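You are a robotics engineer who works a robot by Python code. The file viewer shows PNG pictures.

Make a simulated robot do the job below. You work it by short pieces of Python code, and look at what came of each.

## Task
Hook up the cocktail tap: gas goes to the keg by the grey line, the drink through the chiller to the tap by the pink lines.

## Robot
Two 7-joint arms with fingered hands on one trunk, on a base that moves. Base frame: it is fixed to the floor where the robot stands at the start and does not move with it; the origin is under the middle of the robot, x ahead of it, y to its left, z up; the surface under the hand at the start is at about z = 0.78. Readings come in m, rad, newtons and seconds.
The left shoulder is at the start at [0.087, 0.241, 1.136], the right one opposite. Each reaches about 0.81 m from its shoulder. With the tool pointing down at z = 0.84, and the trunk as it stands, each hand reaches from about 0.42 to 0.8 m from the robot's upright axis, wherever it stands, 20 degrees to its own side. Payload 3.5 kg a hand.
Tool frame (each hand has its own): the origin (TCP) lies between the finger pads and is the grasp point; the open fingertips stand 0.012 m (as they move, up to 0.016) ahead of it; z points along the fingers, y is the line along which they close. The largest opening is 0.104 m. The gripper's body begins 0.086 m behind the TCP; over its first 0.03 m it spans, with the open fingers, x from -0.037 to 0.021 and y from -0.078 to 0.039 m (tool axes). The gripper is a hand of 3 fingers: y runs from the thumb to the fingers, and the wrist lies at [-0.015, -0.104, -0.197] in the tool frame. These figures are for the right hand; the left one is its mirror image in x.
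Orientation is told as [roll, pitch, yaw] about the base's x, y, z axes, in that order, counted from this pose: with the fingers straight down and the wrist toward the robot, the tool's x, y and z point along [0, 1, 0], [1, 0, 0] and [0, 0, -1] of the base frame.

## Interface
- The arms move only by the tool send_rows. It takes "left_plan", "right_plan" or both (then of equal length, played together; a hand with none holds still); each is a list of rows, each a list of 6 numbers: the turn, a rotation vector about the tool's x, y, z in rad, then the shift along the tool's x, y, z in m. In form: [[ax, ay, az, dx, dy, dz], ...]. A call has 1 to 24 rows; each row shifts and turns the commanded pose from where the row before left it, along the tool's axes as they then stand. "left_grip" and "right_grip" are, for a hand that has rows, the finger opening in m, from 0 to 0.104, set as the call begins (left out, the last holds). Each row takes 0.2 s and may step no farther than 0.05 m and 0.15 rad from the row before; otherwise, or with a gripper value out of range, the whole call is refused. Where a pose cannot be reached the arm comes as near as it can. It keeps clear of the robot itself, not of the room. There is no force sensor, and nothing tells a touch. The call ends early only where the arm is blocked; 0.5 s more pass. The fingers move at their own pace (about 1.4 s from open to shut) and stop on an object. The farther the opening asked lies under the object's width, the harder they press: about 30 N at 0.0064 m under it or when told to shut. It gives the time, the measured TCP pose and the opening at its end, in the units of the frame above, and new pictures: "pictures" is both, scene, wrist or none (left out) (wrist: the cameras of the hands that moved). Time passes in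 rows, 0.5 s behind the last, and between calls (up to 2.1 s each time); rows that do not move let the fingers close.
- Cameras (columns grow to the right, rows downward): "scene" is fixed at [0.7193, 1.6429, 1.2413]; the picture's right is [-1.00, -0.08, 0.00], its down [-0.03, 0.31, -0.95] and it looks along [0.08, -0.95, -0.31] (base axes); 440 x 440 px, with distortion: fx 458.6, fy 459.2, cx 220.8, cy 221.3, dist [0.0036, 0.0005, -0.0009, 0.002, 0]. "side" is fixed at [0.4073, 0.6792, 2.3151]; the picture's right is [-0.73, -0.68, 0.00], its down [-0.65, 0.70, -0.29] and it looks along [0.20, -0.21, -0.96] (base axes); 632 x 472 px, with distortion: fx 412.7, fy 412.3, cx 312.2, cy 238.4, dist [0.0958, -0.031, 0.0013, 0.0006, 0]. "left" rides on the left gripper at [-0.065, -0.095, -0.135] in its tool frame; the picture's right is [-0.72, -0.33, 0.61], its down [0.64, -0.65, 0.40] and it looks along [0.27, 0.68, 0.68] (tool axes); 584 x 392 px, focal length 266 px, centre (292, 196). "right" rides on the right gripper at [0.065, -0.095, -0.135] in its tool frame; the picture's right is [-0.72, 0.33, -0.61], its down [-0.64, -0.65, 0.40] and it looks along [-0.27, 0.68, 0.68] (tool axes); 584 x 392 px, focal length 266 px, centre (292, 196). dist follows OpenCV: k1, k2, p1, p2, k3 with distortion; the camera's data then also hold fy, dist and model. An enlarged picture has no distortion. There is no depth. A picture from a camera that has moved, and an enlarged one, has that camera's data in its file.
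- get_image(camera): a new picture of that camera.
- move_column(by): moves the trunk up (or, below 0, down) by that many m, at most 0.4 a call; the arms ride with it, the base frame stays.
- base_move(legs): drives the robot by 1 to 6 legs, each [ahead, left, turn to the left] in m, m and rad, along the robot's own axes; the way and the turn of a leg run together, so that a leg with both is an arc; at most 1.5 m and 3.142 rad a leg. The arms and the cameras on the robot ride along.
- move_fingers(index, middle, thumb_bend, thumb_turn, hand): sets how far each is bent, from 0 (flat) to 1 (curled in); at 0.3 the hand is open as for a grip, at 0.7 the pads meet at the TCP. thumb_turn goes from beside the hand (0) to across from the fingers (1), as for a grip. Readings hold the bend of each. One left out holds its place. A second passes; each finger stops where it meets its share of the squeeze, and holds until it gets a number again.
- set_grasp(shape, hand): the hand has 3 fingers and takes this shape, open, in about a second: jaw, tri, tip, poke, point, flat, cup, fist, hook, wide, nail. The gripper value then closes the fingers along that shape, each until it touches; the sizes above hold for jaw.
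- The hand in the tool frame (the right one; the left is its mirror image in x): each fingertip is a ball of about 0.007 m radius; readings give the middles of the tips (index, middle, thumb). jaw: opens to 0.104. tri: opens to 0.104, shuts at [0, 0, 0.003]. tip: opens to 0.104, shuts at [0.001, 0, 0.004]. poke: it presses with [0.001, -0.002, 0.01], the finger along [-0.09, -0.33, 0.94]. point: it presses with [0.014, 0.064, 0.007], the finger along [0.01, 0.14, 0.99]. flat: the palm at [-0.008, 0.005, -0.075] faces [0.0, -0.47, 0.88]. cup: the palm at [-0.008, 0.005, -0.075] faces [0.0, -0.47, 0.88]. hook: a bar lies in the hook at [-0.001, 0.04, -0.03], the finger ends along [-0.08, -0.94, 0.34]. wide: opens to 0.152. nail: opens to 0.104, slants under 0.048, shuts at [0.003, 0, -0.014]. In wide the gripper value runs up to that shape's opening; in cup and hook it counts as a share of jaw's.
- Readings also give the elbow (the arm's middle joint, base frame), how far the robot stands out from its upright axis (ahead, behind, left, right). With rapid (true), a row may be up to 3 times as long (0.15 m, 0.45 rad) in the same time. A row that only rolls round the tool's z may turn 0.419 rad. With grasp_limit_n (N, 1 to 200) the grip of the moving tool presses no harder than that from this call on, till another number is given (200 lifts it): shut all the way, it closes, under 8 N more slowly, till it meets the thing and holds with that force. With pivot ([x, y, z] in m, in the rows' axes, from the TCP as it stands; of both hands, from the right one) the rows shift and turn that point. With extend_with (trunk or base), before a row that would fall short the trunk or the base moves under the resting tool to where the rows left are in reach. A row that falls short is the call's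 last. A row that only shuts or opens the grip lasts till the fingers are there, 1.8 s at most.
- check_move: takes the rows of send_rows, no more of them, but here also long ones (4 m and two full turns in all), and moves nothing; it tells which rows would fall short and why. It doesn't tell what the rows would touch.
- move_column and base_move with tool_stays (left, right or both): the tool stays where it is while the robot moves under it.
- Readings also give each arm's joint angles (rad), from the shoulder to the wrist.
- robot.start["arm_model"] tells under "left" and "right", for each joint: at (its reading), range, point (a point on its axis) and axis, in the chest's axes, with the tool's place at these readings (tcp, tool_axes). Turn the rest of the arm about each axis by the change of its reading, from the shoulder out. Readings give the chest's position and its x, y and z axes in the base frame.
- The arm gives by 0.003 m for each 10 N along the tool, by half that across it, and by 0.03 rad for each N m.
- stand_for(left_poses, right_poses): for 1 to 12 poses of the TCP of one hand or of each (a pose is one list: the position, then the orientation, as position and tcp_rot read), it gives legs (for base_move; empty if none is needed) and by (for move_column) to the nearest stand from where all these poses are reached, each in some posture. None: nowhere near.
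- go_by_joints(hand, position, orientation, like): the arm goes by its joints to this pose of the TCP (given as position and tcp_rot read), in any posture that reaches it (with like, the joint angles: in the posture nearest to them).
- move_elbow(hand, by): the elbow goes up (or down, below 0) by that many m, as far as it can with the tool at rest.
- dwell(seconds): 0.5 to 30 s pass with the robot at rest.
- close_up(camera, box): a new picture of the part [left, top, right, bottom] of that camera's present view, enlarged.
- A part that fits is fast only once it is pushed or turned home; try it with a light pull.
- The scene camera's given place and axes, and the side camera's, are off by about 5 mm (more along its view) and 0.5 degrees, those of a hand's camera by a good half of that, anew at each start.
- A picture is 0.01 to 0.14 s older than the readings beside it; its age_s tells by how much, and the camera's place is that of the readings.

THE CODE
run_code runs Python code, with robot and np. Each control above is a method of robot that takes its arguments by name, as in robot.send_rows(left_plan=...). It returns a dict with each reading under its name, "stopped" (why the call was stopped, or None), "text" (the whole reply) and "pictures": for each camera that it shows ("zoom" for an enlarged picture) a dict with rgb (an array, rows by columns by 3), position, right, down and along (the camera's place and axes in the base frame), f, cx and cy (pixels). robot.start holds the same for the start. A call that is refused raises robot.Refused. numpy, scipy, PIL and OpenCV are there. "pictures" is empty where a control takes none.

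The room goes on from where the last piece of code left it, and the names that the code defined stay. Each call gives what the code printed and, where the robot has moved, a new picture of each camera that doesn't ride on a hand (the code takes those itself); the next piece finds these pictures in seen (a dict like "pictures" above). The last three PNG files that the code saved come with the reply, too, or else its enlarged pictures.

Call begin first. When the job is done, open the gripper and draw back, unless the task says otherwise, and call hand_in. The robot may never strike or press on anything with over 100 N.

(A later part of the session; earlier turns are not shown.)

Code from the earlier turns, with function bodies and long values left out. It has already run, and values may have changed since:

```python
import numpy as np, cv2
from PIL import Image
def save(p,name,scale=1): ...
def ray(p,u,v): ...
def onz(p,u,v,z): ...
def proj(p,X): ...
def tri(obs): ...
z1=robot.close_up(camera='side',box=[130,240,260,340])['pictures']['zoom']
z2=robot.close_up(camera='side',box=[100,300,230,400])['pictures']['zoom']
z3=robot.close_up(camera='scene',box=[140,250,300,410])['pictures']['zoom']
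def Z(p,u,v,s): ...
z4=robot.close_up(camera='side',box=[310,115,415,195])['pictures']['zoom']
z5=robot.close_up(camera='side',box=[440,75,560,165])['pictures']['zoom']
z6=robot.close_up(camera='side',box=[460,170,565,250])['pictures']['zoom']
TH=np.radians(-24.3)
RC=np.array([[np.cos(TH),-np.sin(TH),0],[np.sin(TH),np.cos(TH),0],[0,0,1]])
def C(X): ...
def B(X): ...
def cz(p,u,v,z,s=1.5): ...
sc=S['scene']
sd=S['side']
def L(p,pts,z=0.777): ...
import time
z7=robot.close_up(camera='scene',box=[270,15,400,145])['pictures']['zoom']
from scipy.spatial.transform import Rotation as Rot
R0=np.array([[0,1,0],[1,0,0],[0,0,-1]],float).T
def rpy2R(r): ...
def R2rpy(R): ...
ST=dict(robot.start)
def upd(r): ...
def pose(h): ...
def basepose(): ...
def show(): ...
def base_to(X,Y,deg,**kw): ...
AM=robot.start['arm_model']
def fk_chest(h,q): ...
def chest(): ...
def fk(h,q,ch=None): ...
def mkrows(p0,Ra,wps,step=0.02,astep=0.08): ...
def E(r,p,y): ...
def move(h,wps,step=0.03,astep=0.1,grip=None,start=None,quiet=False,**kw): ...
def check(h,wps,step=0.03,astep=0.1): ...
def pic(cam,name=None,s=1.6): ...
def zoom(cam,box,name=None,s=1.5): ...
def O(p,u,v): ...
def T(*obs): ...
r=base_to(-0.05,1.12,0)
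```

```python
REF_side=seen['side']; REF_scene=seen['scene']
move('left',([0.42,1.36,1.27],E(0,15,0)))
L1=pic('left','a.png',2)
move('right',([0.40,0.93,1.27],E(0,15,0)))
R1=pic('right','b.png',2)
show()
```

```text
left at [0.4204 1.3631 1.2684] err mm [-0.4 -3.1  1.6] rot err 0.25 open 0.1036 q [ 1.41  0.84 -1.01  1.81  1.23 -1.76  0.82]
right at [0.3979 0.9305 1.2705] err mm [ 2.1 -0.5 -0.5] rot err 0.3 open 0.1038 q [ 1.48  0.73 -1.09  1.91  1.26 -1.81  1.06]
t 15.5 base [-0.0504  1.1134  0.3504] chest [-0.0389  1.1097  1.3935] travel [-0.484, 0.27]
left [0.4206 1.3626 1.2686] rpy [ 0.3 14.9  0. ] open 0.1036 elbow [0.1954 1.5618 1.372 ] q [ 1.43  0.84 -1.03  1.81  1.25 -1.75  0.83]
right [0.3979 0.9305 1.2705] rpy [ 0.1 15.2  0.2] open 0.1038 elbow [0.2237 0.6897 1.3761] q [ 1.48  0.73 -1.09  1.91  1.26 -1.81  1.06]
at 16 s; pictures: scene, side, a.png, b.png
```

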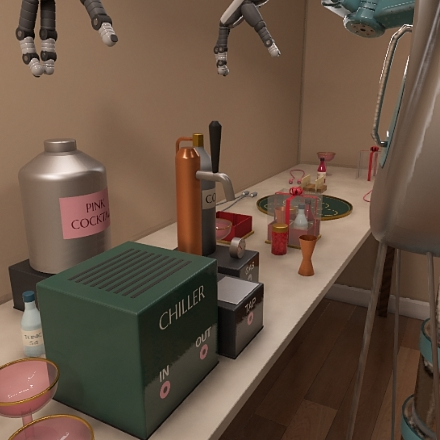

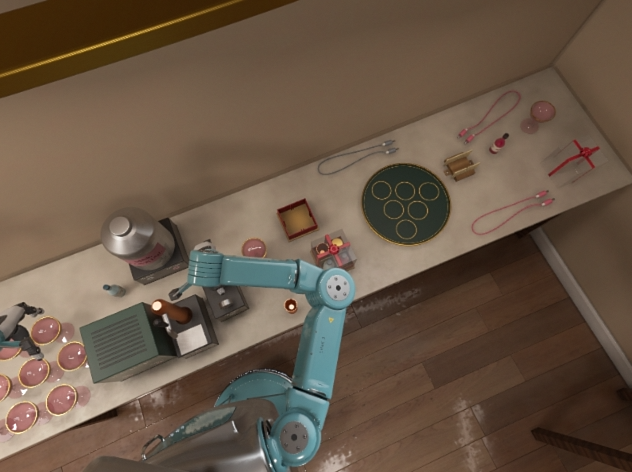

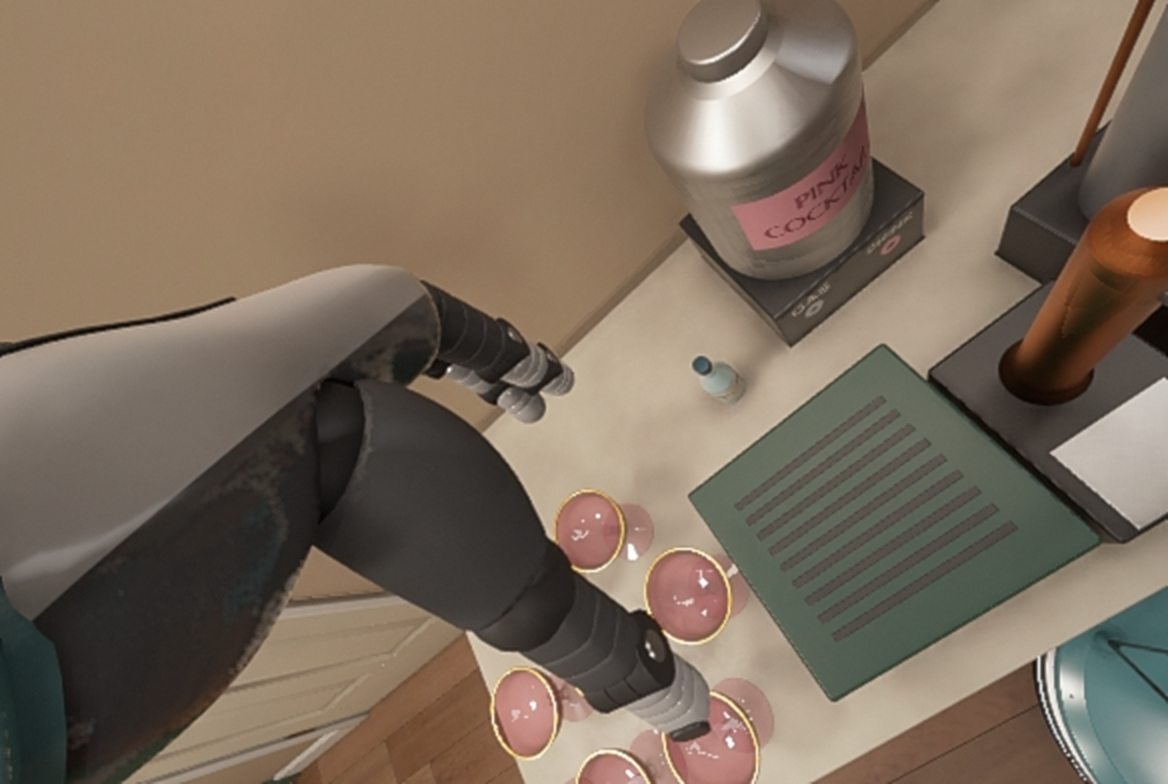

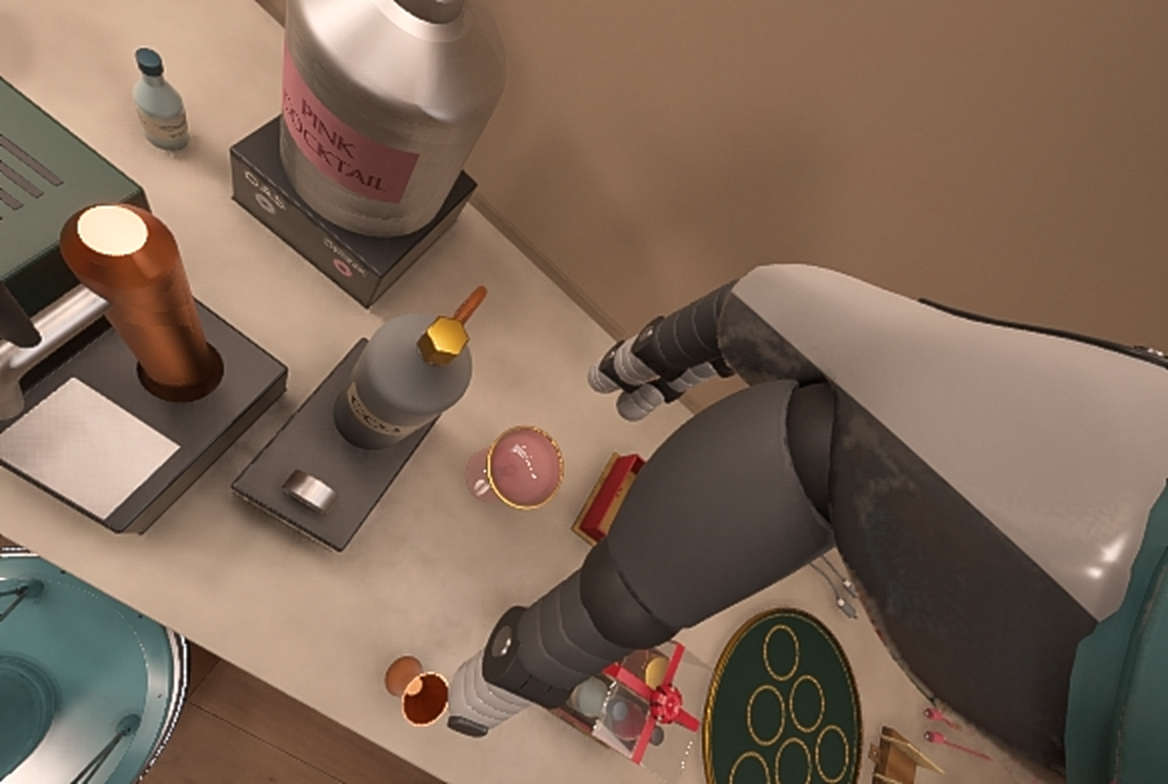

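```python
z1['_s']=1.5;z2['_s']=1.5;z3['_s']=2;z4['_s']=z5['_s']=z6['_s']=1.5; z7['_s']=2; sd['_s']=1; sc['_s']=1
print('kegGAS',T((L1,814,308),(R1,264,203)),T((L1,814,308),(R1,264,203),(z1,158,269)))
print('DRINK',T((L1,890,245),(R1,343,268)),T((L1,890,245),(R1,343,268),(z1,337,196)))
print('keg base bl',T((L1,791,346),(R1,232,198)),'br',T((L1,924,237),(R1,368,308)))
print('keg base tl',T((L1,779,320),(R1,231,149)),'tr',T((L1,923,192),(R1,379,277)))
print('tonic',T((L1,701,363),(R1,148,58)))
print('chiller back right top',T((L1,884,345),(R1,143,190)))
print('tower top',T((L1,1160,213),(R1,112,230)))
print('tower base',T((L1,1046,368),(R1,180,368)))
print('gas back left top',T((L1,1011,207),(R1,362,339)))
print('plate',T((L1,1050,452),(R1,75,377)) )
print('pipe top',T((R1,482,291),(z1,458,80)),'co2',T((R1,443,338),(z1,490,176)))
o,d=ray(*O(L1,1076,162)); print('pipe foot',C(o+d*(0.868-o[2])/d[2]))
for n,p,uv in [('L',L1,[(884,345),(688,496),(835,700),(1101,541)])]:
    print([C(onz(*O(p,u,v),0.966)) for u,v in uv])
def cylfit(obs):
    from scipy.optimize import least_squares
    def f(x):
        out=[]
        for p,u,v in obs:
            o,d=ray(*O(p,u,v)); o=C(o); d=C(d); n=np.array([-d[1],d[0]]);n/=np.linalg.norm(n); out.append(abs(n@(x[:2]-o[:2]))-x[2])
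        return out
    return f
from scipy.optimize import least_squares
s=least_squares(cylfit([(L1,690,215),(L1,868,130),(R1,283,100),(R1,475,160),(sc,22,220)]),[0.69,1.16,0.08]); print('keg',s.x,s.fun)
s=least_squares(cylfit([(L1,1050,295),(L1,1130,335),(R1,115,325),(R1,192,300),(sc,176,200),(sc,201,215)]),[0.415,1.129,0.025]); print('tower',s.x,s.fun)
s=least_squares(cylfit([(L1,1115,130),(R1,346,390),(R1,435,417),(sc,216,225),(z1,480,270),(z1,660,215)]),[0.48,0.986,0.035]); print('co2',s.x,s.fun)
ZL=zoom('left',[370,85,480,185],'a.png'); ZR=zoom('right',[105,65,215,165],'b.png')
```

```text
kegGAS (array([0.5984, 1.2142, 0.8309]), array([0.1, 0.1])) (array([0.6001, 1.2126, 0.8252]), array([1. , 3.4, 4.2]))
DRINK (array([0.6007, 1.1172, 0.8272]), array([0.2, 0.2])) (array([0.6023, 1.1155, 0.8218]), array([0.3, 2.8, 3. ]))
keg base bl (array([0.5997, 1.2556, 0.7807]), array([0.1, 0.1])) br (array([0.6017, 1.0755, 0.7799]), array([0.7, 0.7]))
keg base tl (array([0.5978, 1.252 , 0.875 ]), array([2.2, 2.2])) tr (array([0.6005, 1.0778, 0.8746]), array([1.4, 1.4]))
tonic (array([0.6073, 1.3406, 0.8926]), array([0.2, 0.2]))
chiller back right top (array([0.4847, 1.2171, 0.968 ]), array([0.8, 0.8]))
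tower top (array([0.4138, 1.1327, 1.1265]), array([1.5, 1.5]))
tower base (array([0.4125, 1.1327, 0.8806]), array([0.3, 0.3]))
gas back left top (array([0.5362, 1.0467, 0.8731]), array([1.1, 1.1]))
plate (array([0.3623, 1.1768, 0.8779]), array([0.6, 0.6]))
pipe top (array([0.5371, 0.9908, 1.0961]), array([1.6, 1.6])) co2 (array([0.4903, 0.9904, 1.0985]), array([0.8, 0.8]))
pipe foot [0.5346 0.9881 0.868 ]
[array([0.4844, 1.2169, 0.966 ]), array([0.4839, 1.4163, 0.966 ]), array([0.3045, 1.4119, 0.966 ]), array([0.307, 1.215, 0.966])]
keg [0.6926 1.1638 0.0853] [ 0.0022 -0.0021  0.0005  0.0021 -0.0028]
tower [0.4126 1.132  0.0217] [ 0.0005  0.0006 -0.001  -0.0007  0.0001  0.0005]
co2 [0.4819 0.9853 0.0352] [-0.0016  0.0024 -0.0038  0.0015 -0.0018  0.0033]
at 16 s; pictures: a.png, b.png
```

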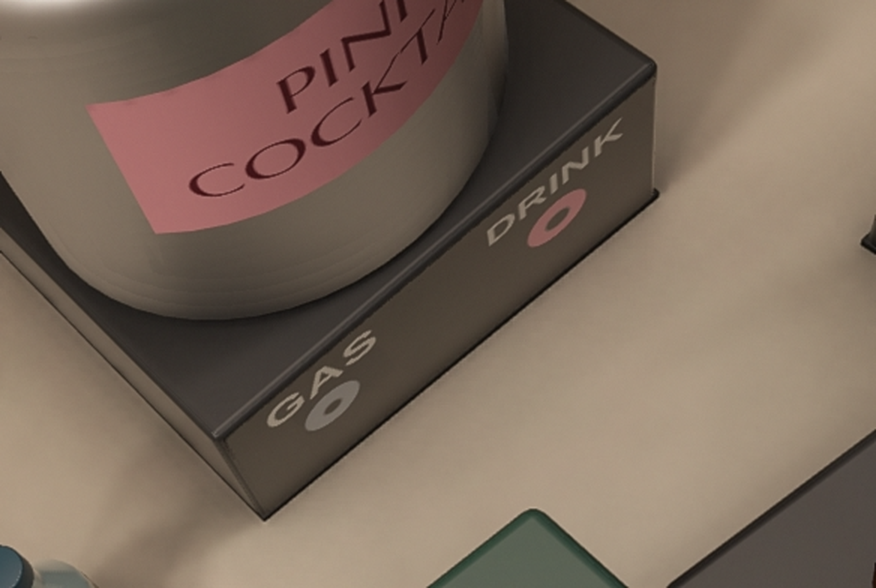

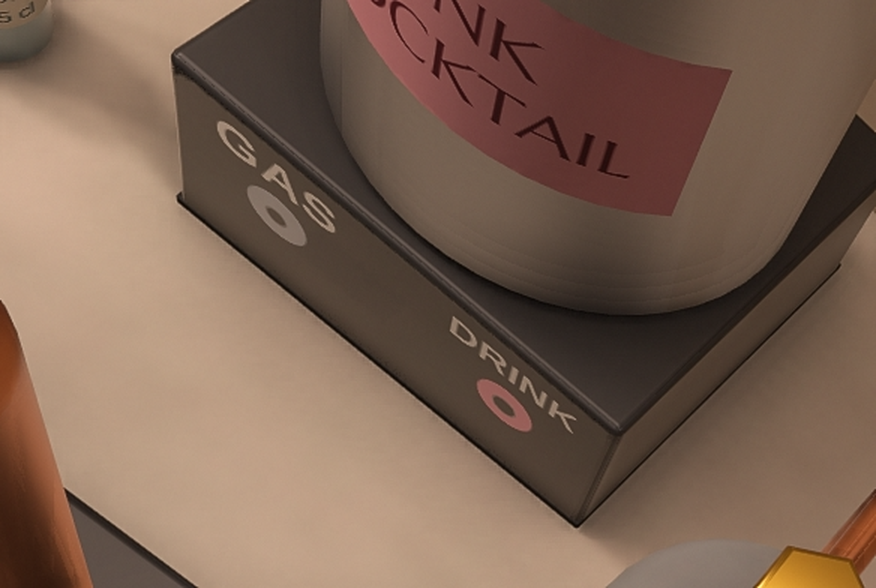

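```python
print(C(sc['position']),C(sc['along']))
move('right',([0.42,0.72,1.10],E(0,0,20)),grip=0.018)
print(ST['right_fingertips'],ST['right_bend'])
p,R=pose('right')
c=proj(sc,B(p+R@np.array([0,-0.05,-0.12]))); print(c)
H1=zoom('scene',[c[0]-75,c[1]-75,c[0]+75,c[1]+75],None,2); H1pose=pose('right'); H1q=ST['right_joint angles']
def grid(P,hp,axes,fixed,name,rng1,rng2):
    im=np.array(Image.fromarray(P['rgb']).resize((int(P['rgb'].shape[1]*P['_s']),int(P['rgb'].shape[0]*P['_s'])),Image.LANCZOS))
    p,R=hp
    for a in rng1:
        for b in rng2:
            v=np.array(fixed,float); v[axes[0]]=a; v[axes[1]]=b
            u=(proj(P,B(p+R@v))+0.5)*P['_s']
            col=(255,255,0) if (abs(a)<1e-6 or abs(b)<1e-6) else (0,255,0)
            cv2.circle(im,(int(u[0]),int(u[1])),2,col,-1)
    Image.fromarray(im).save(name)
grid(H1,H1pose,(1,2),[-0.01,0,0],'a.png',np.arange(-0.16,0.081,0.02),np.arange(-0.26,0.021,0.02))
pic('right','b.png',2)
```

```text
[-0.0205  1.7933  1.2413] [ 0.4617 -0.8321 -0.3072]
right at [0.422  0.719  1.0977] err mm [-2.   1.   2.3] rot err 0.44 open 0.0174 q [ 0.91  1.34 -1.09  1.78  1.32 -0.77  0.11]
[[0.0056, 0.0161, 0.004], [-0.0115, 0.0158, 0.0044], [0.0002, -0.0173, 0.0022]] [0.63, 0.63, 0.64, 1.0]
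[298.0676  83.3444]
at 18 s; pictures: scene, side, a.png, b.png
```

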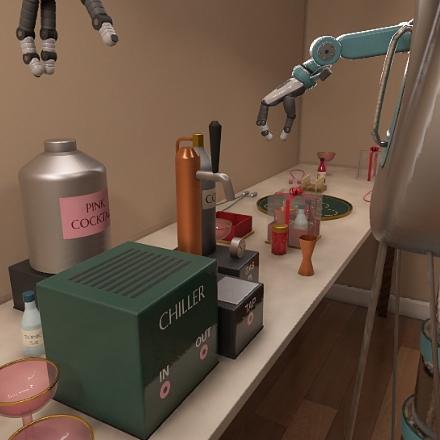

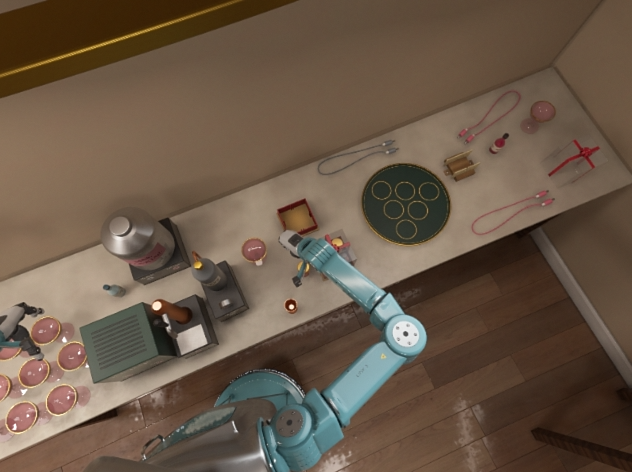

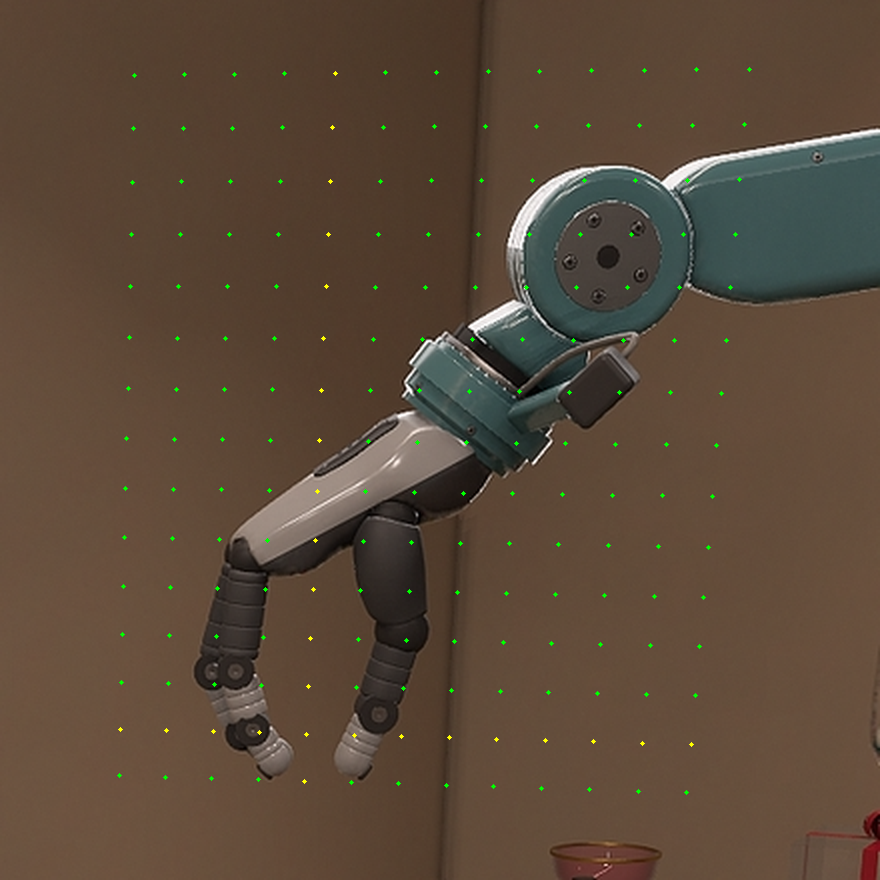

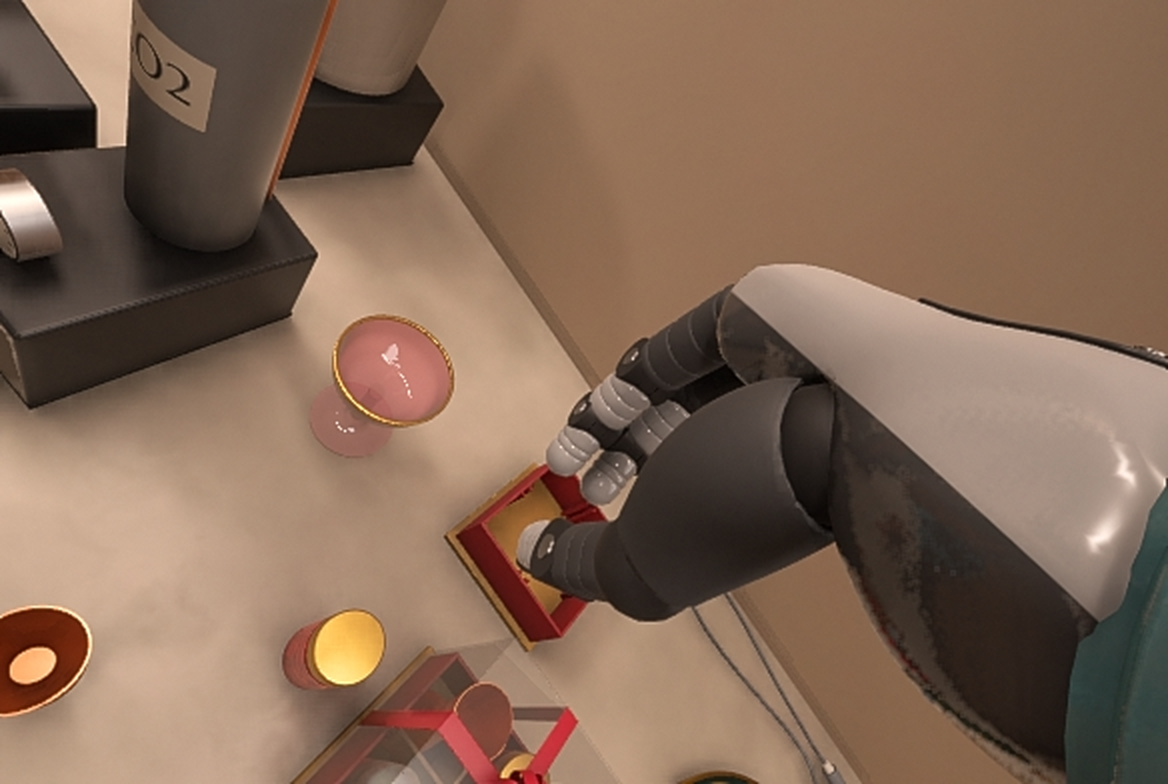

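```python
def seg(a,b,ra,rb,n):
    return [list(np.array(a)*(1-t)+np.array(b)*t)+[ra*(1-t)+rb*t] for t in np.linspace(0,1,n)]
def handmodel(h,op=0.018):
    e=(op-0.018)/2
    s=[];tag=[]
    def add(l,t): s.extend(l); tag.extend([t]*len(l))
    for x0,x1,dy in((0.0056,0.014,0),(-0.0115,-0.018,0.003)):
        tip=[x0,0.016+e,0.004]; dip=[x0+(x1-x0)*.2,0.027+dy+e*.9,-0.005]; pip=[x0+(x1-x0)*.5,0.035+dy+e*.7,-0.03]; mcp=[x1,0.034,-0.078]
        add([tip+[0.0075]],'tip'); add(seg(tip,dip,.0075,.008,3)[1:]+seg(dip,pip,.008,.009,4)+seg(pip,mcp,.009,.0105,6),'finger')
    tip=[0,-0.017-e,0.002];ip=[0,-0.025-e*.9,-0.013];mc=[0,-0.0335-e*.5,-0.046];th=[0,-0.026,-0.075]
    add([tip+[0.0075]],'tip'); add(seg(tip,ip,.0075,.008,3)[1:]+seg(ip,mc,.008,.011,4)+seg(mc,th,.011,.016,4),'thumb')
    for xa,xb in((0.011,0.007),(-0.002,-0.008),(-0.015,-0.023)):
        add(seg([xa,0.025,-0.083],[xb,-0.04,-0.118],.013,.015,7),'palm')
    add([[-0.012,-0.048,-0.112,0.024]],'palm')
    ax=np.array([0,0.602,0.799]); n2=np.array([0,0.799,-0.602]); c=np.array([-0.015,-0.059,-0.137])
    add([list(c+0.021*(np.cos(t)*n2+np.sin(t)*np.array([1,0,0])))+[0.015] for t in np.linspace(0,2*np.pi,12,endpoint=False)],'flange')
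    add([[-0.015,-0.08,-0.165,0.032]],'flange')
    add([[0.068,-0.102,-0.142,0.022]]+seg([0.01,-0.07,-0.13],[0.06,-0.1,-0.14],.009,.009,4),'cam')
    s=np.array(s)
    if h=='left': s[:,0]*=-1
    return s,tag
def box(P,lo,hi):
    lo=np.array(lo);hi=np.array(hi); q=np.abs(P-(lo+hi)/2)-(hi-lo)/2
    return np.linalg.norm(np.maximum(q,0),axis=1)+np.minimum(q.max(1),0)
def cyl(P,c,r,z0,z1):
    q=np.c_[np.linalg.norm(P[:,:2]-c,axis=1)-r,np.abs(P[:,2]-(z0+z1)/2)-(z1-z0)/2]
    return np.linalg.norm(np.maximum(q,0),axis=1)+np.minimum(q.max(1),0)
OBS={'counter':lambda P:box(P,[0.238,-0.65,0.74],[0.83,1.9,0.78]),'wall':lambda P:0.826-P[:,0],'wallR':lambda P:P[:,1]+0.645,
'chiller':lambda P:box(P,[0.305,1.215,0.7],[0.486,1.416,0.97]),'tapbase':lambda P:box(P,[0.287,1.071,0.7],[0.468,1.193,0.877]),
'gasbase':lambda P:box(P,[0.359,0.928,0.7],[0.543,1.045,0.875]),'kegbase':lambda P:box(P,[0.599,1.075,0.7],[0.78,1.256,0.875]),
'keg':lambda P:cyl(P,[0.691,1.164],0.085,0.8,1.075),'kegtop':lambda P:cyl(P,[0.691,1.164],0.05,0.8,1.13),'tower':lambda P:cyl(P,[0.413,1.132],0.023,0.8,1.13),
'handle':lambda P:box(P,[0.31,1.12,1.02],[0.41,1.144,1.09]),'handle2':lambda P:cyl(P,[0.358,1.132],0.012,1.07,1.175),
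'co2':lambda P:cyl(P,[0.485,0.988],0.036,0.8,1.085),'valve':lambda P:box(P,[0.47,0.975,1.05],[0.542,1.003,1.115]),'pipe':lambda P:cyl(P,[0.536,0.99],0.005,0.8,1.1),
'gauge':lambda P:box(P,[0.38,0.96,0.87],[0.41,1.005,0.92]),
'tonic':lambda P:cyl(P,[0.608,1.34],0.018,0.7,0.895),'jigger':lambda P:cyl(P,[0.303,0.783],0.022,0.7,0.876),'jar':lambda P:cyl(P,[0.411,0.689],0.022,0.7,0.86),
'glass':lambda P:cyl(P,[0.56,0.825],0.046,0.7,0.89),'glasses':lambda P:box(P,[0.3,1.43,0.7],[0.63,1.8,0.89]),
'gift':lambda P:box(P,[0.34,0.50,0.7],[0.49,0.65,0.91]),'redbox':lambda P:box(P,[0.53,0.56,0.7],[0.68,0.71,0.83]),
'rose':lambda P:cyl(P,[0.565,-0.215],0.02,0.7,0.9),'glassR':lambda P:cyl(P,[0.59,-0.41],0.047,0.7,0.89),'giftR':lambda P:box(P,[0.32,-0.54,0.7],[0.48,-0.38,0.92]),
'jig':lambda P:box(P,[0.50,-0.11,0.7],[0.63,0.02,0.83]),'tray':lambda P:cyl(P,[0.52,0.235],0.178,0.7,0.797)}
def armspheres(pts,axs):
    w=pts[5];e=pts[3];s=pts[1]
    out=seg(w-axs[5]*0.018,w+axs[5]*0.018,.038,.038,3)+seg(w+(e-w)*.15,e,.04,.046,8)+seg(e-axs[3]*0.025,e+axs[3]*0.025,.052,.052,3)+seg(e,s,.05,.055,7)
    return np.array(out),['wrist']*3+['fore']*8+['elbow']*3+['upper']*7
def spheres(h,p,R,op=0.018,arm=None):
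    s,tag=handmodel(h,op); W=np.c_[p+s[:,:3]@R.T,s[:,3]]
    if arm is None:
        W=np.r_[W,[list(p+R@np.array([-0.015 if h=='right' else 0.015,-0.104,-0.197]))+[0.045]]]; tag=tag+['wrist']
    else:
        a,t=armspheres(*arm); W=np.r_[W,a]; tag=tag+t
    return W,tag
def clear(W,tag,skip=('tip',),n=3,near=True):
    out=[];tg=np.array(tag); m=~np.isin(tg,skip)
    for k,f in OBS.items():
        d=f(W[m,:3])-W[m,3]; i=d.argmin(); out.append((round(float(d[i]),4),k,str(tg[m][i])))
    return sorted(out)[:n]
def overlay(P,W,name,col=(0,255,0),im=None):
    s=P.get('_s',1)
    if im is None: im=np.array(Image.fromarray(P['rgb']).resize((int(P['rgb'].shape[1]*s),int(P['rgb'].shape[0]*s)),Image.LANCZOS))
    for w in W:
        X=B(w[:3]); z=(X-P['position'])@P['along']
        if z<0.03: continue
        u=(proj(P,X)+0.5)*s-0.5; cv2.circle(im,(int(round(u[0])),int(round(u[1]))),max(1,int(w[3]*P['f']*s/z)),col,1,cv2.LINE_AA)
    Image.fromarray(im).save(name); return im
_,_,pts,axs=fk('right',ST['right_joint angles']); W,tag=spheres('right',*pose('right'),arm=(pts,axs))
overlay(H1,W,'a.png')
H2=zoom('side',[255,200,375,310],None,1.6); overlay(H2,W,'b.png')
SOCK=dict(KG=[0.599,1.2142,0.83],DR=[0.600,1.1172,0.83],IN=[0.305,1.366,0.83],OUT=[0.306,1.262,0.83],TAP=[0.287,1.131,0.83],GAS=[0.36,0.983,0.83])
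def Rins(yaw,tilt,roll):
    # yaw +-90; tilt leans the hand back (-X); roll>0 brings the wrist upright
    R=E(0,0,yaw); R=Rot.from_euler('y',-tilt,degrees=True).as_matrix()@R
    return Rot.from_euler('x',-roll*np.sign(yaw),degrees=True).as_matrix()@R
for name in SOCK:
    for h in('left','right'):
        for yaw in(90,-90):
            res=[]
            for tilt in(5,10,15,20,25,30):
                best=None
                for roll in range(-20,65,5):
                    R=Rins(yaw,tilt,roll); c=[]
                    for back in(0.022,0.043):
                        W,tag=spheres(h,np.array(SOCK[name])-[back,0,0],R); c+=clear(W,tag,skip=('tip','finger','thumb'),n=1)
                    c=min(c)
                    if best is None or c>best[0]: best=(c,roll)
                res.append(f"t{tilt} r{best[1]} {best[0][0]*1000:.0f} {best[0][1][:5]}/{best[0][2][:3]}")
            print(name,h,yaw,'cam-side' if (h=='left')==(yaw>0) else 'far',' | '.join(res))
```

```text
KG left 90 cam-side t5 r55 7 chill/fla | t10 r-15 -2 co2/wri | t15 r-10 8 keg/cam | t20 r-10 10 chill/pal | t25 r-15 0 co2/wri | t30 r-15 -1 chill/pal
KG left -90 far t5 r20 0 chill/cam | t10 r60 7 kegba/pal | t15 r55 14 tower/cam | t20 r55 11 chill/cam | t25 r60 6 tower/cam | t30 r60 -7 tower/wri
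KG right 90 far t5 r35 8 chill/cam | t10 r30 11 chill/cam | t15 r25 12 tower/cam | t20 r-10 3 tower/cam | t25 r-15 -3 co2/wri | t30 r-10 -9 tower/cam
KG right -90 cam-side t5 r15 8 chill/fla | t10 r25 -4 chill/fla | t15 r30 -11 chill/fla | t20 r60 -3 tower/wri | t25 r40 -4 chill/fla | t30 r40 -9 chill/fla
DR left 90 cam-side t5 r15 8 co2/wri | t10 r20 8 keg/cam | t15 r20 14 co2/wri | t20 r20 12 co2/wri | t25 r20 3 tower/wri | t30 r55 -0 tower/wri
DR left -90 far t5 r30 -2 keg/wri | t10 r25 7 keg/wri | t15 r20 13 tower/cam | t20 r20 9 tower/cam | t25 r20 7 tower/cam | t30 r15 0 chill/cam
DR right 90 far t5 r15 7 keg/pal | t10 r20 14 keg/pal | t15 r25 21 keg/fla | t20 r25 23 tower/cam | t25 r20 14 co2/wri | t30 r20 10 tower/wri
DR right -90 cam-side t5 r-15 -1 chill/wri | t10 r-10 -7 chill/wri | t15 r0 -6 keg/cam | t20 r5 -1 keg/cam | t25 r10 6 tower/wri | t30 r10 -0 tower/wri
IN left 90 cam-side t5 r20 5 chill/pal | t10 r20 13 chill/pal | t15 r20 18 chill/cam | t20 r25 23 glass/pal | t25 r30 29 glass/pal | t30 r35 36 glass/pal
IN left -90 far t5 r-20 -3 chill/pal | t10 r-20 6 chill/pal | t15 r-20 16 chill/pal | t20 r-20 23 chill/pal | t25 r-20 30 chill/pal | t30 r-20 38 chill/pal
IN right 90 far t5 r25 -6 chill/fla | t10 r55 2 glass/pal | t15 r25 11 chill/fla | t20 r20 22 chill/fla | t25 r-20 30 chill/pal | t30 r-20 38 chill/pal
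IN right -90 cam-side t5 r-20 5 chill/pal | t10 r-20 13 chill/pal | t15 r-20 20 chill/pal | t20 r-20 27 chill/pal | t25 r-15 34 chill/pal | t30 r-15 41 chill/pal
OUT left 90 cam-side t5 r-20 4 chill/pal | t10 r-20 12 chill/pal | t15 r-20 19 chill/pal | t20 r-20 26 chill/pal | t25 r-20 33 chill/pal | t30 r-20 40 chill/pal
OUT left -90 far t5 r25 -7 chill/pal | t10 r25 0 chill/fla | t15 r25 10 chill/fla | t20 r20 20 tapba/pal | t25 r-20 30 chill/pal | t30 r-20 36 chill/pal
OUT right 90 far t5 r-20 -3 chill/pal | t10 r-20 6 chill/pal | t15 r-20 15 chill/pal | t20 r-20 22 chill/pal | t25 r-20 30 chill/pal | t30 r-15 36 chill/pal
OUT right -90 cam-side t5 r25 6 chill/pal | t10 r20 12 chill/pal | t15 r20 18 chill/cam | t20 r20 20 chill/cam | t25 r20 25 chill/cam | t30 r20 30 tapba/pal
TAP left 90 cam-side t5 r-15 31 tapba/pal | t10 r-15 35 tapba/pal | t15 r-15 38 tapba/pal | t20 r-20 42 tapba/pal | t25 r-20 47 tapba/pal | t30 r-20 51 tapba/pal
TAP left -90 far t5 r10 22 tapba/pal | t10 r5 26 chill/fla | t15 r5 32 tapba/pal | t20 r-5 39 chill/fla | t25 r-20 45 tapba/pal | t30 r-20 49 tapba/pal
TAP right 90 far t5 r-15 30 tapba/pal | t10 r-15 33 tapba/pal | t15 r-15 37 tapba/pal | t20 r-20 41 tapba/pal | t25 r-20 45 tapba/pal | t30 r-20 49 tapba/pal
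TAP right -90 cam-side t5 r60 18 tapba/pal | t10 r60 23 tapba/pal | t15 r60 28 tapba/pal | t20 r60 33 tapba/pal | t25 r60 39 tapba/pal | t30 r15 45 tapba/pal
GAS left 90 cam-side t5 r5 26 gauge/pal | t10 r0 33 gauge/pal | t15 r-20 39 gasba/pal | t20 r-20 43 gasba/pal | t25 r-20 47 gasba/pal | t30 r-15 51 gasba/pal
GAS left -90 far t5 r15 19 gauge/pal | t10 r10 24 handl/wri | t15 r15 28 gasba/pal | t20 r60 33 gasba/pal | t25 r60 38 gasba/pal | t30 r60 43 gasba/pal
GAS right 90 far t5 r-20 20 gauge/pal | t10 r-20 28 gauge/pal | t15 r-20 36 gauge/pal | t20 r-15 42 gasba/pal | t25 r-20 46 gasba/pal | t30 r-20 50 gasba/pal
GAS right -90 cam-side t5 r10 24 handl/wri | t10 r10 26 handl/wri | t15 r10 32 handl/wri | t20 r10 37 gasba/pal | t25 r10 42 gasba/pal | t30 r60 45 gasba/pal
at 18 s; pictures: a.png, b.png
```

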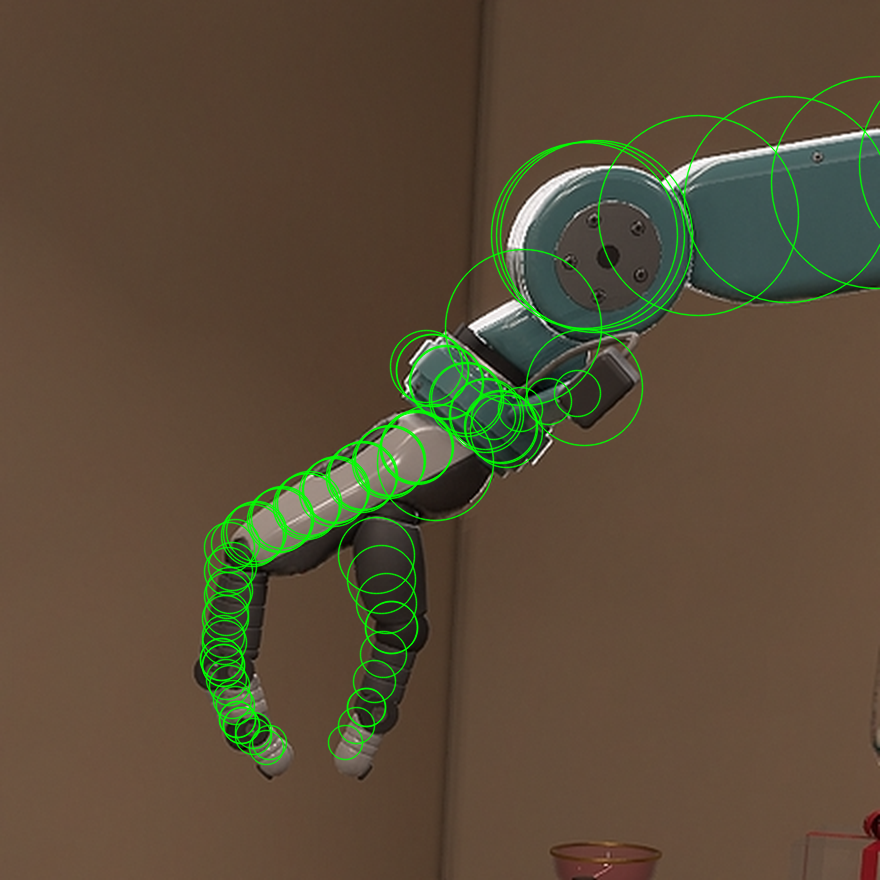

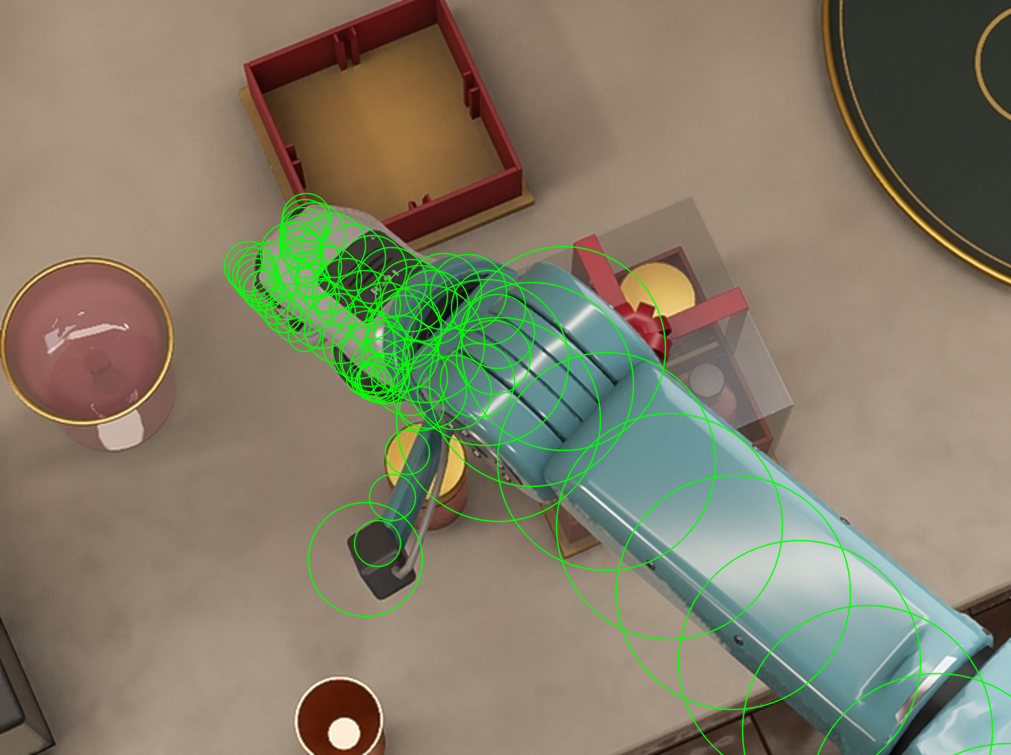

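```python
def onY(p,u,v,Y):
    o,d=ray(p,u,v); o=C(o);d=C(d); return o+d*(Y-o[1])/d[1]
sc2=seen['scene']
print('chest handle',onY(sc2,374,130,1.113),'shell bottom',onY(sc2,371,225,1.113),onY(sc2,395,250,1.113),'rod',onY(sc2,392,300,1.113),onY(sc2,375,400,1.113))
_hm=handmodel
def handmodel(h,op=0.018):
    s,t=_hm(h,op); i=t.index('cam'); s[i]=[0.066*(1 if h=='right' else -1),-0.103,-0.142,0.019]; return s,t
def ik(h,p,R,ch,q0,elb=None,iters=60):
    lim=np.array(AM[h]['range']); q=np.array(q0,float)
    for it in range(iters):
        pp,RR,pts,axs=fk(h,q,ch)
        e=np.r_[p-pp,0.3*Rot.from_matrix(R@RR.T).as_rotvec()]
        J=np.r_[np.cross(axs,pp-pts).T,0.3*axs.T]
        if elb is not None:
            Je=np.cross(axs,pts[3]-pts).T; Je[:,3:]=0
            w=0.05; J=np.r_[J,w*Je]; e=np.r_[e,w*(elb-pts[3])]
        dq=np.linalg.solve(J.T@J+1e-5*np.eye(7),J.T@e)
        m=np.abs(dq).max()
        if m>0.4: dq*=0.4/m
        q=np.clip(q+dq,lim[:,0],lim[:,1])
        if m<1e-4: break
    pp,RR,pts,axs=fk(h,q,ch)
    return q,np.linalg.norm(p-pp)+0.3*Rot.from_matrix(R@RR.T).magnitude(),pts,axs
def mkchest(X,Y,deg,z,bow=1.5):
    Rz=Rot.from_euler('z',deg,degrees=True).as_matrix(); return np.array([X,Y,z])+Rz@[0.01,0,0],Rz@Rot.from_euler('y',bow,degrees=True).as_matrix()
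def elbows(h,p,R,ch,n=18):
    w=p+R@np.array([-0.015 if h=='right' else 0.015,-0.104,-0.197]); s=ch[0]+ch[1]@np.array(AM[h]['point'][1])
    pt=np.array(AM[h]['point']); a=np.linalg.norm(pt[3]-pt[1]); b=np.linalg.norm(pt[5]-pt[3]); d=np.linalg.norm(w-s)
    if d>a+b-0.004: return []
    u=(w-s)/d; x=(a*a-b*b+d*d)/(2*d); r=np.sqrt(max(a*a-x*x,0)); up=np.array([0,0,1.])-u*u[2]; up/=np.linalg.norm(up); out=np.cross(up,u)*(1 if h=='left' else -1)
    return [(sw,s+u*x+r*(np.cos(np.radians(sw))*out+np.sin(np.radians(sw))*up)) for sw in (-20,0,20,40,60,80)]
def scan(h,p,R,stands):
    lim=np.array(AM[h]['range'])
    for st in stands:
        ch=mkchest(*st); o=[]
        for sw,e in elbows(h,p,R,ch):
            q,err,pts,axs=ik(h,p,R,ch,[1.2,0.9,-1.1,1.3,1.2,-1.0,0.3],e)
            if err>0.003: o.append(f'{sw}:x'); continue
            W,tag=spheres(h,p,R,arm=(pts,axs)); c=clear(W,tag,skip=('tip','finger','thumb','palm','flange','cam'),n=1)[0]
            o.append(f"{sw}:{c[0]*1000:.0f} {c[1][:5]}/{c[2][:2]} m{np.minimum(q-lim[:,0],lim[:,1]-q).min():.2f}")
        print(st,' | '.join(o))
t0=time.time()
for nm,h,R in(('KG','left',Rins(90,17,-10)),('KG','right',Rins(90,15,25)),('DR','left',Rins(90,17,20)),('DR','right',Rins(90,17,25))):
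    print(nm,h); sg=-1 if h=='left' else 1
    scan(h,np.array(SOCK[nm])-[0.035,0,0],R,[(0.05,1.12+sg*dy,hd,z) for dy,hd in((0.1,0),(0.25,0),(0.4,0),(0.25,sg*20)) for z in(1.3,1.38)])
print(time.time()-t0)
```

```text
chest handle [0.1095 1.113  1.1643] shell bottom [0.0998 1.113  1.0245] [0.062  1.113  0.9916] rod [0.0574 1.113  0.9104] [0.0641 1.113  0.7238]
KG left
(0.05, 1.02, 0, 1.3) -20:-43 tower/fo m0.28 | 0:-39 tower/fo m0.22 | 20:-37 tower/fo m0.11 | 40:-41 tower/fo m0.03 | 60:x | 80:x
(0.05, 1.02, 0, 1.38) 
(0.05, 0.8700000000000001, 0, 1.3) -20:-58 tower/fo m0.39 | 0:-56 tower/fo m0.36 | 20:-48 tower/fo m0.19 | 40:-54 tower/fo m0.05 | 60:x | 80:x
(0.05, 0.8700000000000001, 0, 1.38) -20:-54 handl/fo m0.49 | 0:-45 tower/fo m0.36 | 20:-49 tower/fo m0.25 | 40:-47 tower/fo m0.16 | 60:x | 80:x
(0.05, 0.7200000000000001, 0, 1.3) -20:-35 handl/fo m0.68 | 0:-43 handl/fo m0.60 | 20:-42 handl/fo m0.42 | 40:-40 handl/fo m0.26 | 60:x | 80:x
(0.05, 0.7200000000000001, 0, 1.38) -20:-3 tower/fo m0.45 | 0:-5 tower/fo m0.45 | 20:-5 tower/fo m0.45 | 40:-3 tower/fo m0.40 | 60:0 tower/fo m0.09 | 80:x
(0.05, 0.8700000000000001, -20, 1.3) -20:-48 tower/fo m0.26 | 0:-36 tower/fo m0.24 | 20:-25 tower/fo m0.01 | 40:x | 60:x | 80:x
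(0.05, 0.8700000000000001, -20, 1.38) -20:-61 tower/fo m0.42 | 0:-46 tower/fo m0.21 | 20:-40 tower/fo m0.02 | 40:x | 60:x | 80:x
KG right
(0.05, 1.2200000000000002, 0, 1.3) -20:-36 tower/fo m0.36 | 0:-32 tower/fo m0.36 | 20:-32 tower/fo m0.31 | 40:-32 tower/fo m0.16 | 60:x | 80:x
(0.05, 1.2200000000000002, 0, 1.38) 
(0.05, 1.37, 0, 1.3) -20:-51 tower/fo m0.79 | 0:-43 tower/fo m0.81 | 20:-37 tower/fo m0.54 | 40:-19 tower/fo m0.20 | 60:x | 80:x
(0.05, 1.37, 0, 1.38) -20:-53 tower/fo m0.62 | 0:-41 tower/fo m0.63 | 20:-30 tower/fo m0.55 | 40:-17 tower/fo m0.20 | 60:x | 80:x
(0.05, 1.52, 0, 1.3) -20:-37 handl/fo m0.94 | 0:-47 handl/fo m1.10 | 20:-48 handl/fo m0.66 | 40:-18 tower/fo m0.24 | 60:x | 80:x
(0.05, 1.52, 0, 1.38) -20:-12 tower/fo m0.71 | 0:-17 handl/fo m0.72 | 20:-13 handl/fo m0.72 | 40:-2 tower/fo m0.34 | 60:x | 80:x
(0.05, 1.37, 20, 1.3) -20:-26 tower/fo m0.91 | 0:-12 tower/fo m0.92 | 20:-2 tower/fo m0.63 | 40:15 tower/fo m0.15 | 60:x | 80:x
(0.05, 1.37, 20, 1.38) -20:-41 tower/fo m1.10 | 0:-25 tower/fo m1.18 | 20:-5 tower/fo m0.72 | 40:16 tower/fo m0.27 | 60:x | 80:x
DR left
(0.05, 1.02, 0, 1.3) -20:-30 tower/fo m0.24 | 0:-26 tower/fo m0.09 | 20:x | 40:x | 60:x | 80:x
(0.05, 1.02, 0, 1.38) -20:-52 tower/fo m0.31 | 0:-48 tower/fo m0.21 | 20:-46 tower/fo m0.13 | 40:-44 tower/fo m0.09 | 60:x | 80:x
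(0.05, 0.8700000000000001, 0, 1.3) -20:-50 tower/fo m0.47 | 0:-46 tower/fo m0.29 | 20:-42 tower/fo m0.13 | 40:-37 tower/fo m0.00 | 60:x | 80:x
(0.05, 0.8700000000000001, 0, 1.38) -20:-60 tower/fo m0.50 | 0:-59 tower/fo m0.34 | 20:-49 tower/fo m0.20 | 40:-39 tower/fo m0.09 | 60:x | 80:x
(0.05, 0.7200000000000001, 0, 1.3) -20:-44 handl/fo m0.77 | 0:-43 tower/fo m0.65 | 20:-52 handl/fo m0.49 | 40:-38 tower/fo m0.25 | 60:x | 80:x
(0.05, 0.7200000000000001, 0, 1.38) -20:-21 tower/fo m0.85 | 0:-28 tower/fo m0.72 | 20:-29 tower/fo m0.59 | 40:-24 tower/fo m0.38 | 60:-14 tower/fo m0.00 | 80:x
(0.05, 0.8700000000000001, -20, 1.3) -20:-40 tower/fo m0.38 | 0:-29 tower/fo m0.15 | 20:x | 40:x | 60:x | 80:x
(0.05, 0.8700000000000001, -20, 1.38) -20:-52 tower/fo m0.39 | 0:-39 tower/fo m0.16 | 20:x | 40:x | 60:x | 80:x
DR right
(0.05, 1.2200000000000002, 0, 1.3) -20:-17 co2/fo m0.68 | 0:-20 co2/fo m0.69 | 20:-9 co2/fo m0.51 | 40:3 co2/fo m0.18 | 60:x | 80:x
(0.05, 1.2200000000000002, 0, 1.38) -20:6 co2/fo m0.50 | 0:7 co2/fo m0.51 | 20:9 co2/fo m0.47 | 40:14 co2/fo m0.16 | 60:x | 80:x
(0.05, 1.37, 0, 1.3) -20:10 tower/fo m0.98 | 0:5 co2/fo m1.03 | 20:8 co2/fo m0.60 | 40:14 tower/fo m0.21 | 60:x | 80:x
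(0.05, 1.37, 0, 1.38) -20:-5 tower/fo m0.82 | 0:-0 tower/fo m0.82 | 20:1 tower/fo m0.65 | 40:-0 tower/fo m0.28 | 60:x | 80:x
(0.05, 1.52, 0, 1.3) -20:-33 tower/fo m0.95 | 0:-27 tower/fo m0.96 | 20:-25 tower/fo m0.77 | 40:-26 tower/fo m0.32 | 60:x | 80:x
(0.05, 1.52, 0, 1.38) 
(0.05, 1.37, 20, 1.3) -20:1 co2/fo m0.90 | 0:-11 co2/fo m0.90 | 20:-3 co2/fo m0.86 | 40:10 co2/fo m0.17 | 60:x | 80:x
(0.05, 1.37, 20, 1.38) -20:11 co2/fo m1.12 | 0:5 co2/fo m1.18 | 20:8 co2/fo m0.98 | 40:18 co2/fo m0.41 | 60:x | 80:x
3.2098464965820312
at 18 s; pictures: none, as the robot has not moved
```

```python
def elbow1(h,p,R,ch,sw):
    w=p+R@np.array([-0.015 if h=='right' else 0.015,-0.104,-0.197]); s=ch[0]+ch[1]@np.array(AM[h]['point'][1])
    pt=np.array(AM[h]['point']); a=np.linalg.norm(pt[3]-pt[1]); b=np.linalg.norm(pt[5]-pt[3]); d=np.linalg.norm(w-s)
    if d>a+b-0.015: return None
    u=(w-s)/d; x=(a*a-b*b+d*d)/(2*d); r=np.sqrt(max(a*a-x*x,0)); up=np.array([0,0,1.])-u*u[2]; up/=np.linalg.norm(up); out=np.cross(up,u)*(1 if h=='left' else -1)
    return s+u*x+r*(np.cos(np.radians(sw))*out+np.sin(np.radians(sw))*up),w,s
HM={h:handmodel(h) for h in('left','right')}
KOBS=['chiller','tapbase','gasbase','kegbase','keg','kegtop','tower','handle','handle2','co2','valve','pipe','tonic','glass','glasses','wall']
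def quick(h,yaw,sock,x):
    tilt,roll,X,Y,hd,z,sw=x; R=Rins(yaw,tilt,roll); ch=mkchest(X,Y,hd,z); Ws=[]
    s,tag=HM[h]; m=~np.isin(tag,['tip','finger','thumb'])
    for back in(0.022,0.043):
        p=np.array(SOCK[sock])-[back,0,0]; r=elbow1(h,p,R,ch,sw)
        if r is None: return -0.1
        e,w,sh=r
        Ws.append(np.c_[p+s[m,:3]@R.T,s[m,3]]); t=np.linspace(0.15,1,7)[:,None]
        Ws.append(np.c_[w+(e-w)*t,0.04+0.008*t]); Ws.append([np.r_[w,0.047]])
    W=np.vstack(Ws)
    return min((OBS[k](W[:,:3])-W[:,3]).min() for k in KOBS)
from scipy.optimize import differential_evolution
t0=time.time(); BEST={}
for sock in('KG','DR'):
    for h in('left','right'):
        for yaw in(90,-90):
            bd=[(8,22),(-20,60),(0.0,0.07),(0.6,1.8),(-60,60),(1.25,1.55),(-10,20)]
            s=differential_evolution(lambda x:-quick(h,yaw,sock,x),bd,maxiter=25,popsize=8,seed=1,polish=False)
            x=s.x; R=Rins(yaw,x[0],x[1]); ch=mkchest(*x[2:6]); p=np.array(SOCK[sock])-[0.035,0,0]; e=elbow1(h,p,R,ch,x[6])[0]
            sols=[ik(h,p,R,ch,[1.2,0.9,-1.1,1.3,1.2,-1.0,q7],e) for q7 in(-2,0,2)]; q,err,pts,axs=min(sols,key=lambda a:a[1])
            W,tag=spheres(h,p,R,arm=(pts,axs))
            print(sock,h,yaw,round(-s.fun*1000,1),x.round(2),'q',q.round(2),'err',round(err,4),clear(W,tag,skip=('tip','finger','thumb'),n=2))
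print(time.time()-t0)
```

```text
KG left 90 13.6 [ 16.88  -8.34   0.02   1.18 -53.79   1.27  16.76] q [ 1.06  0.99 -1.79  1.68  1.07 -1.8  -2.81] err 0.0 [(0.0144, 'tower', 'wrist'), (0.0205, 'co2', 'wrist')]
KG left -90 18.8 [ 16.92  54.5    0.04   1.2  -41.88   1.34  -0.19] q [ 0.88  0.69 -1.52  1.36  0.82 -1.35 -0.18] err 0.0 [(0.0188, 'chiller', 'cam'), (0.0242, 'tower', 'cam')]
KG right 90 17.4 [13.48 24.03  0.06  1.72 44.65  1.34 -0.89] q [ 2.37  2.33 -2.41  0.85  1.65 -1.04 -2.28] err 0.0 [(0.023, 'chiller', 'cam'), (0.0238, 'tower', 'cam')]
KG right -90 0.8 [ 8.05 25.16  0.07  1.21 54.95  1.51  7.69] q [ 0.36  0.71 -1.24  1.04  0.75 -0.89 -3.  ] err 0.0258 [(0.0086, 'chiller', 'flange'), (0.0101, 'keg', 'cam')]
DR left 90 18.1 [ 15.47  21.66   0.06   1.27 -59.42   1.36   8.71] q [ 0.91  0.8  -1.65  1.46  0.96 -1.31 -2.65] err 0.0 [(0.0164, 'tower', 'wrist'), (0.0248, 'co2', 'wrist')]
DR left -90 18.7 [ 15.54  18.26   0.06   1.15 -57.11   1.41   8.64] q [ 0.11  1.   -0.91  1.55  0.46 -0.59  0.13] err 0.0 [(0.0187, 'chiller', 'cam'), (0.0187, 'gasbase', 'palm')]
DR right 90 23.0 [16.27 25.33  0.04  1.25 52.85  1.53 17.45] q [-0.    0.74 -0.76  0.87  1.01 -0.25 -0.81] err 0.0 [(0.0259, 'co2', 'fore'), (0.0269, 'tower', 'fore')]
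DR right -90 -0.5 [18.38 31.63  0.05  1.24 -8.89  1.29 11.98] q [ 1.27  0.14 -1.96  1.12  1.12 -1.01  2.84] err 0.0 [(0.0, 'gasbase', 'palm'), (0.0006, 'tower', 'wrist')]
10.110384225845337
at 18 s; pictures: none, as the robot has not moved
```

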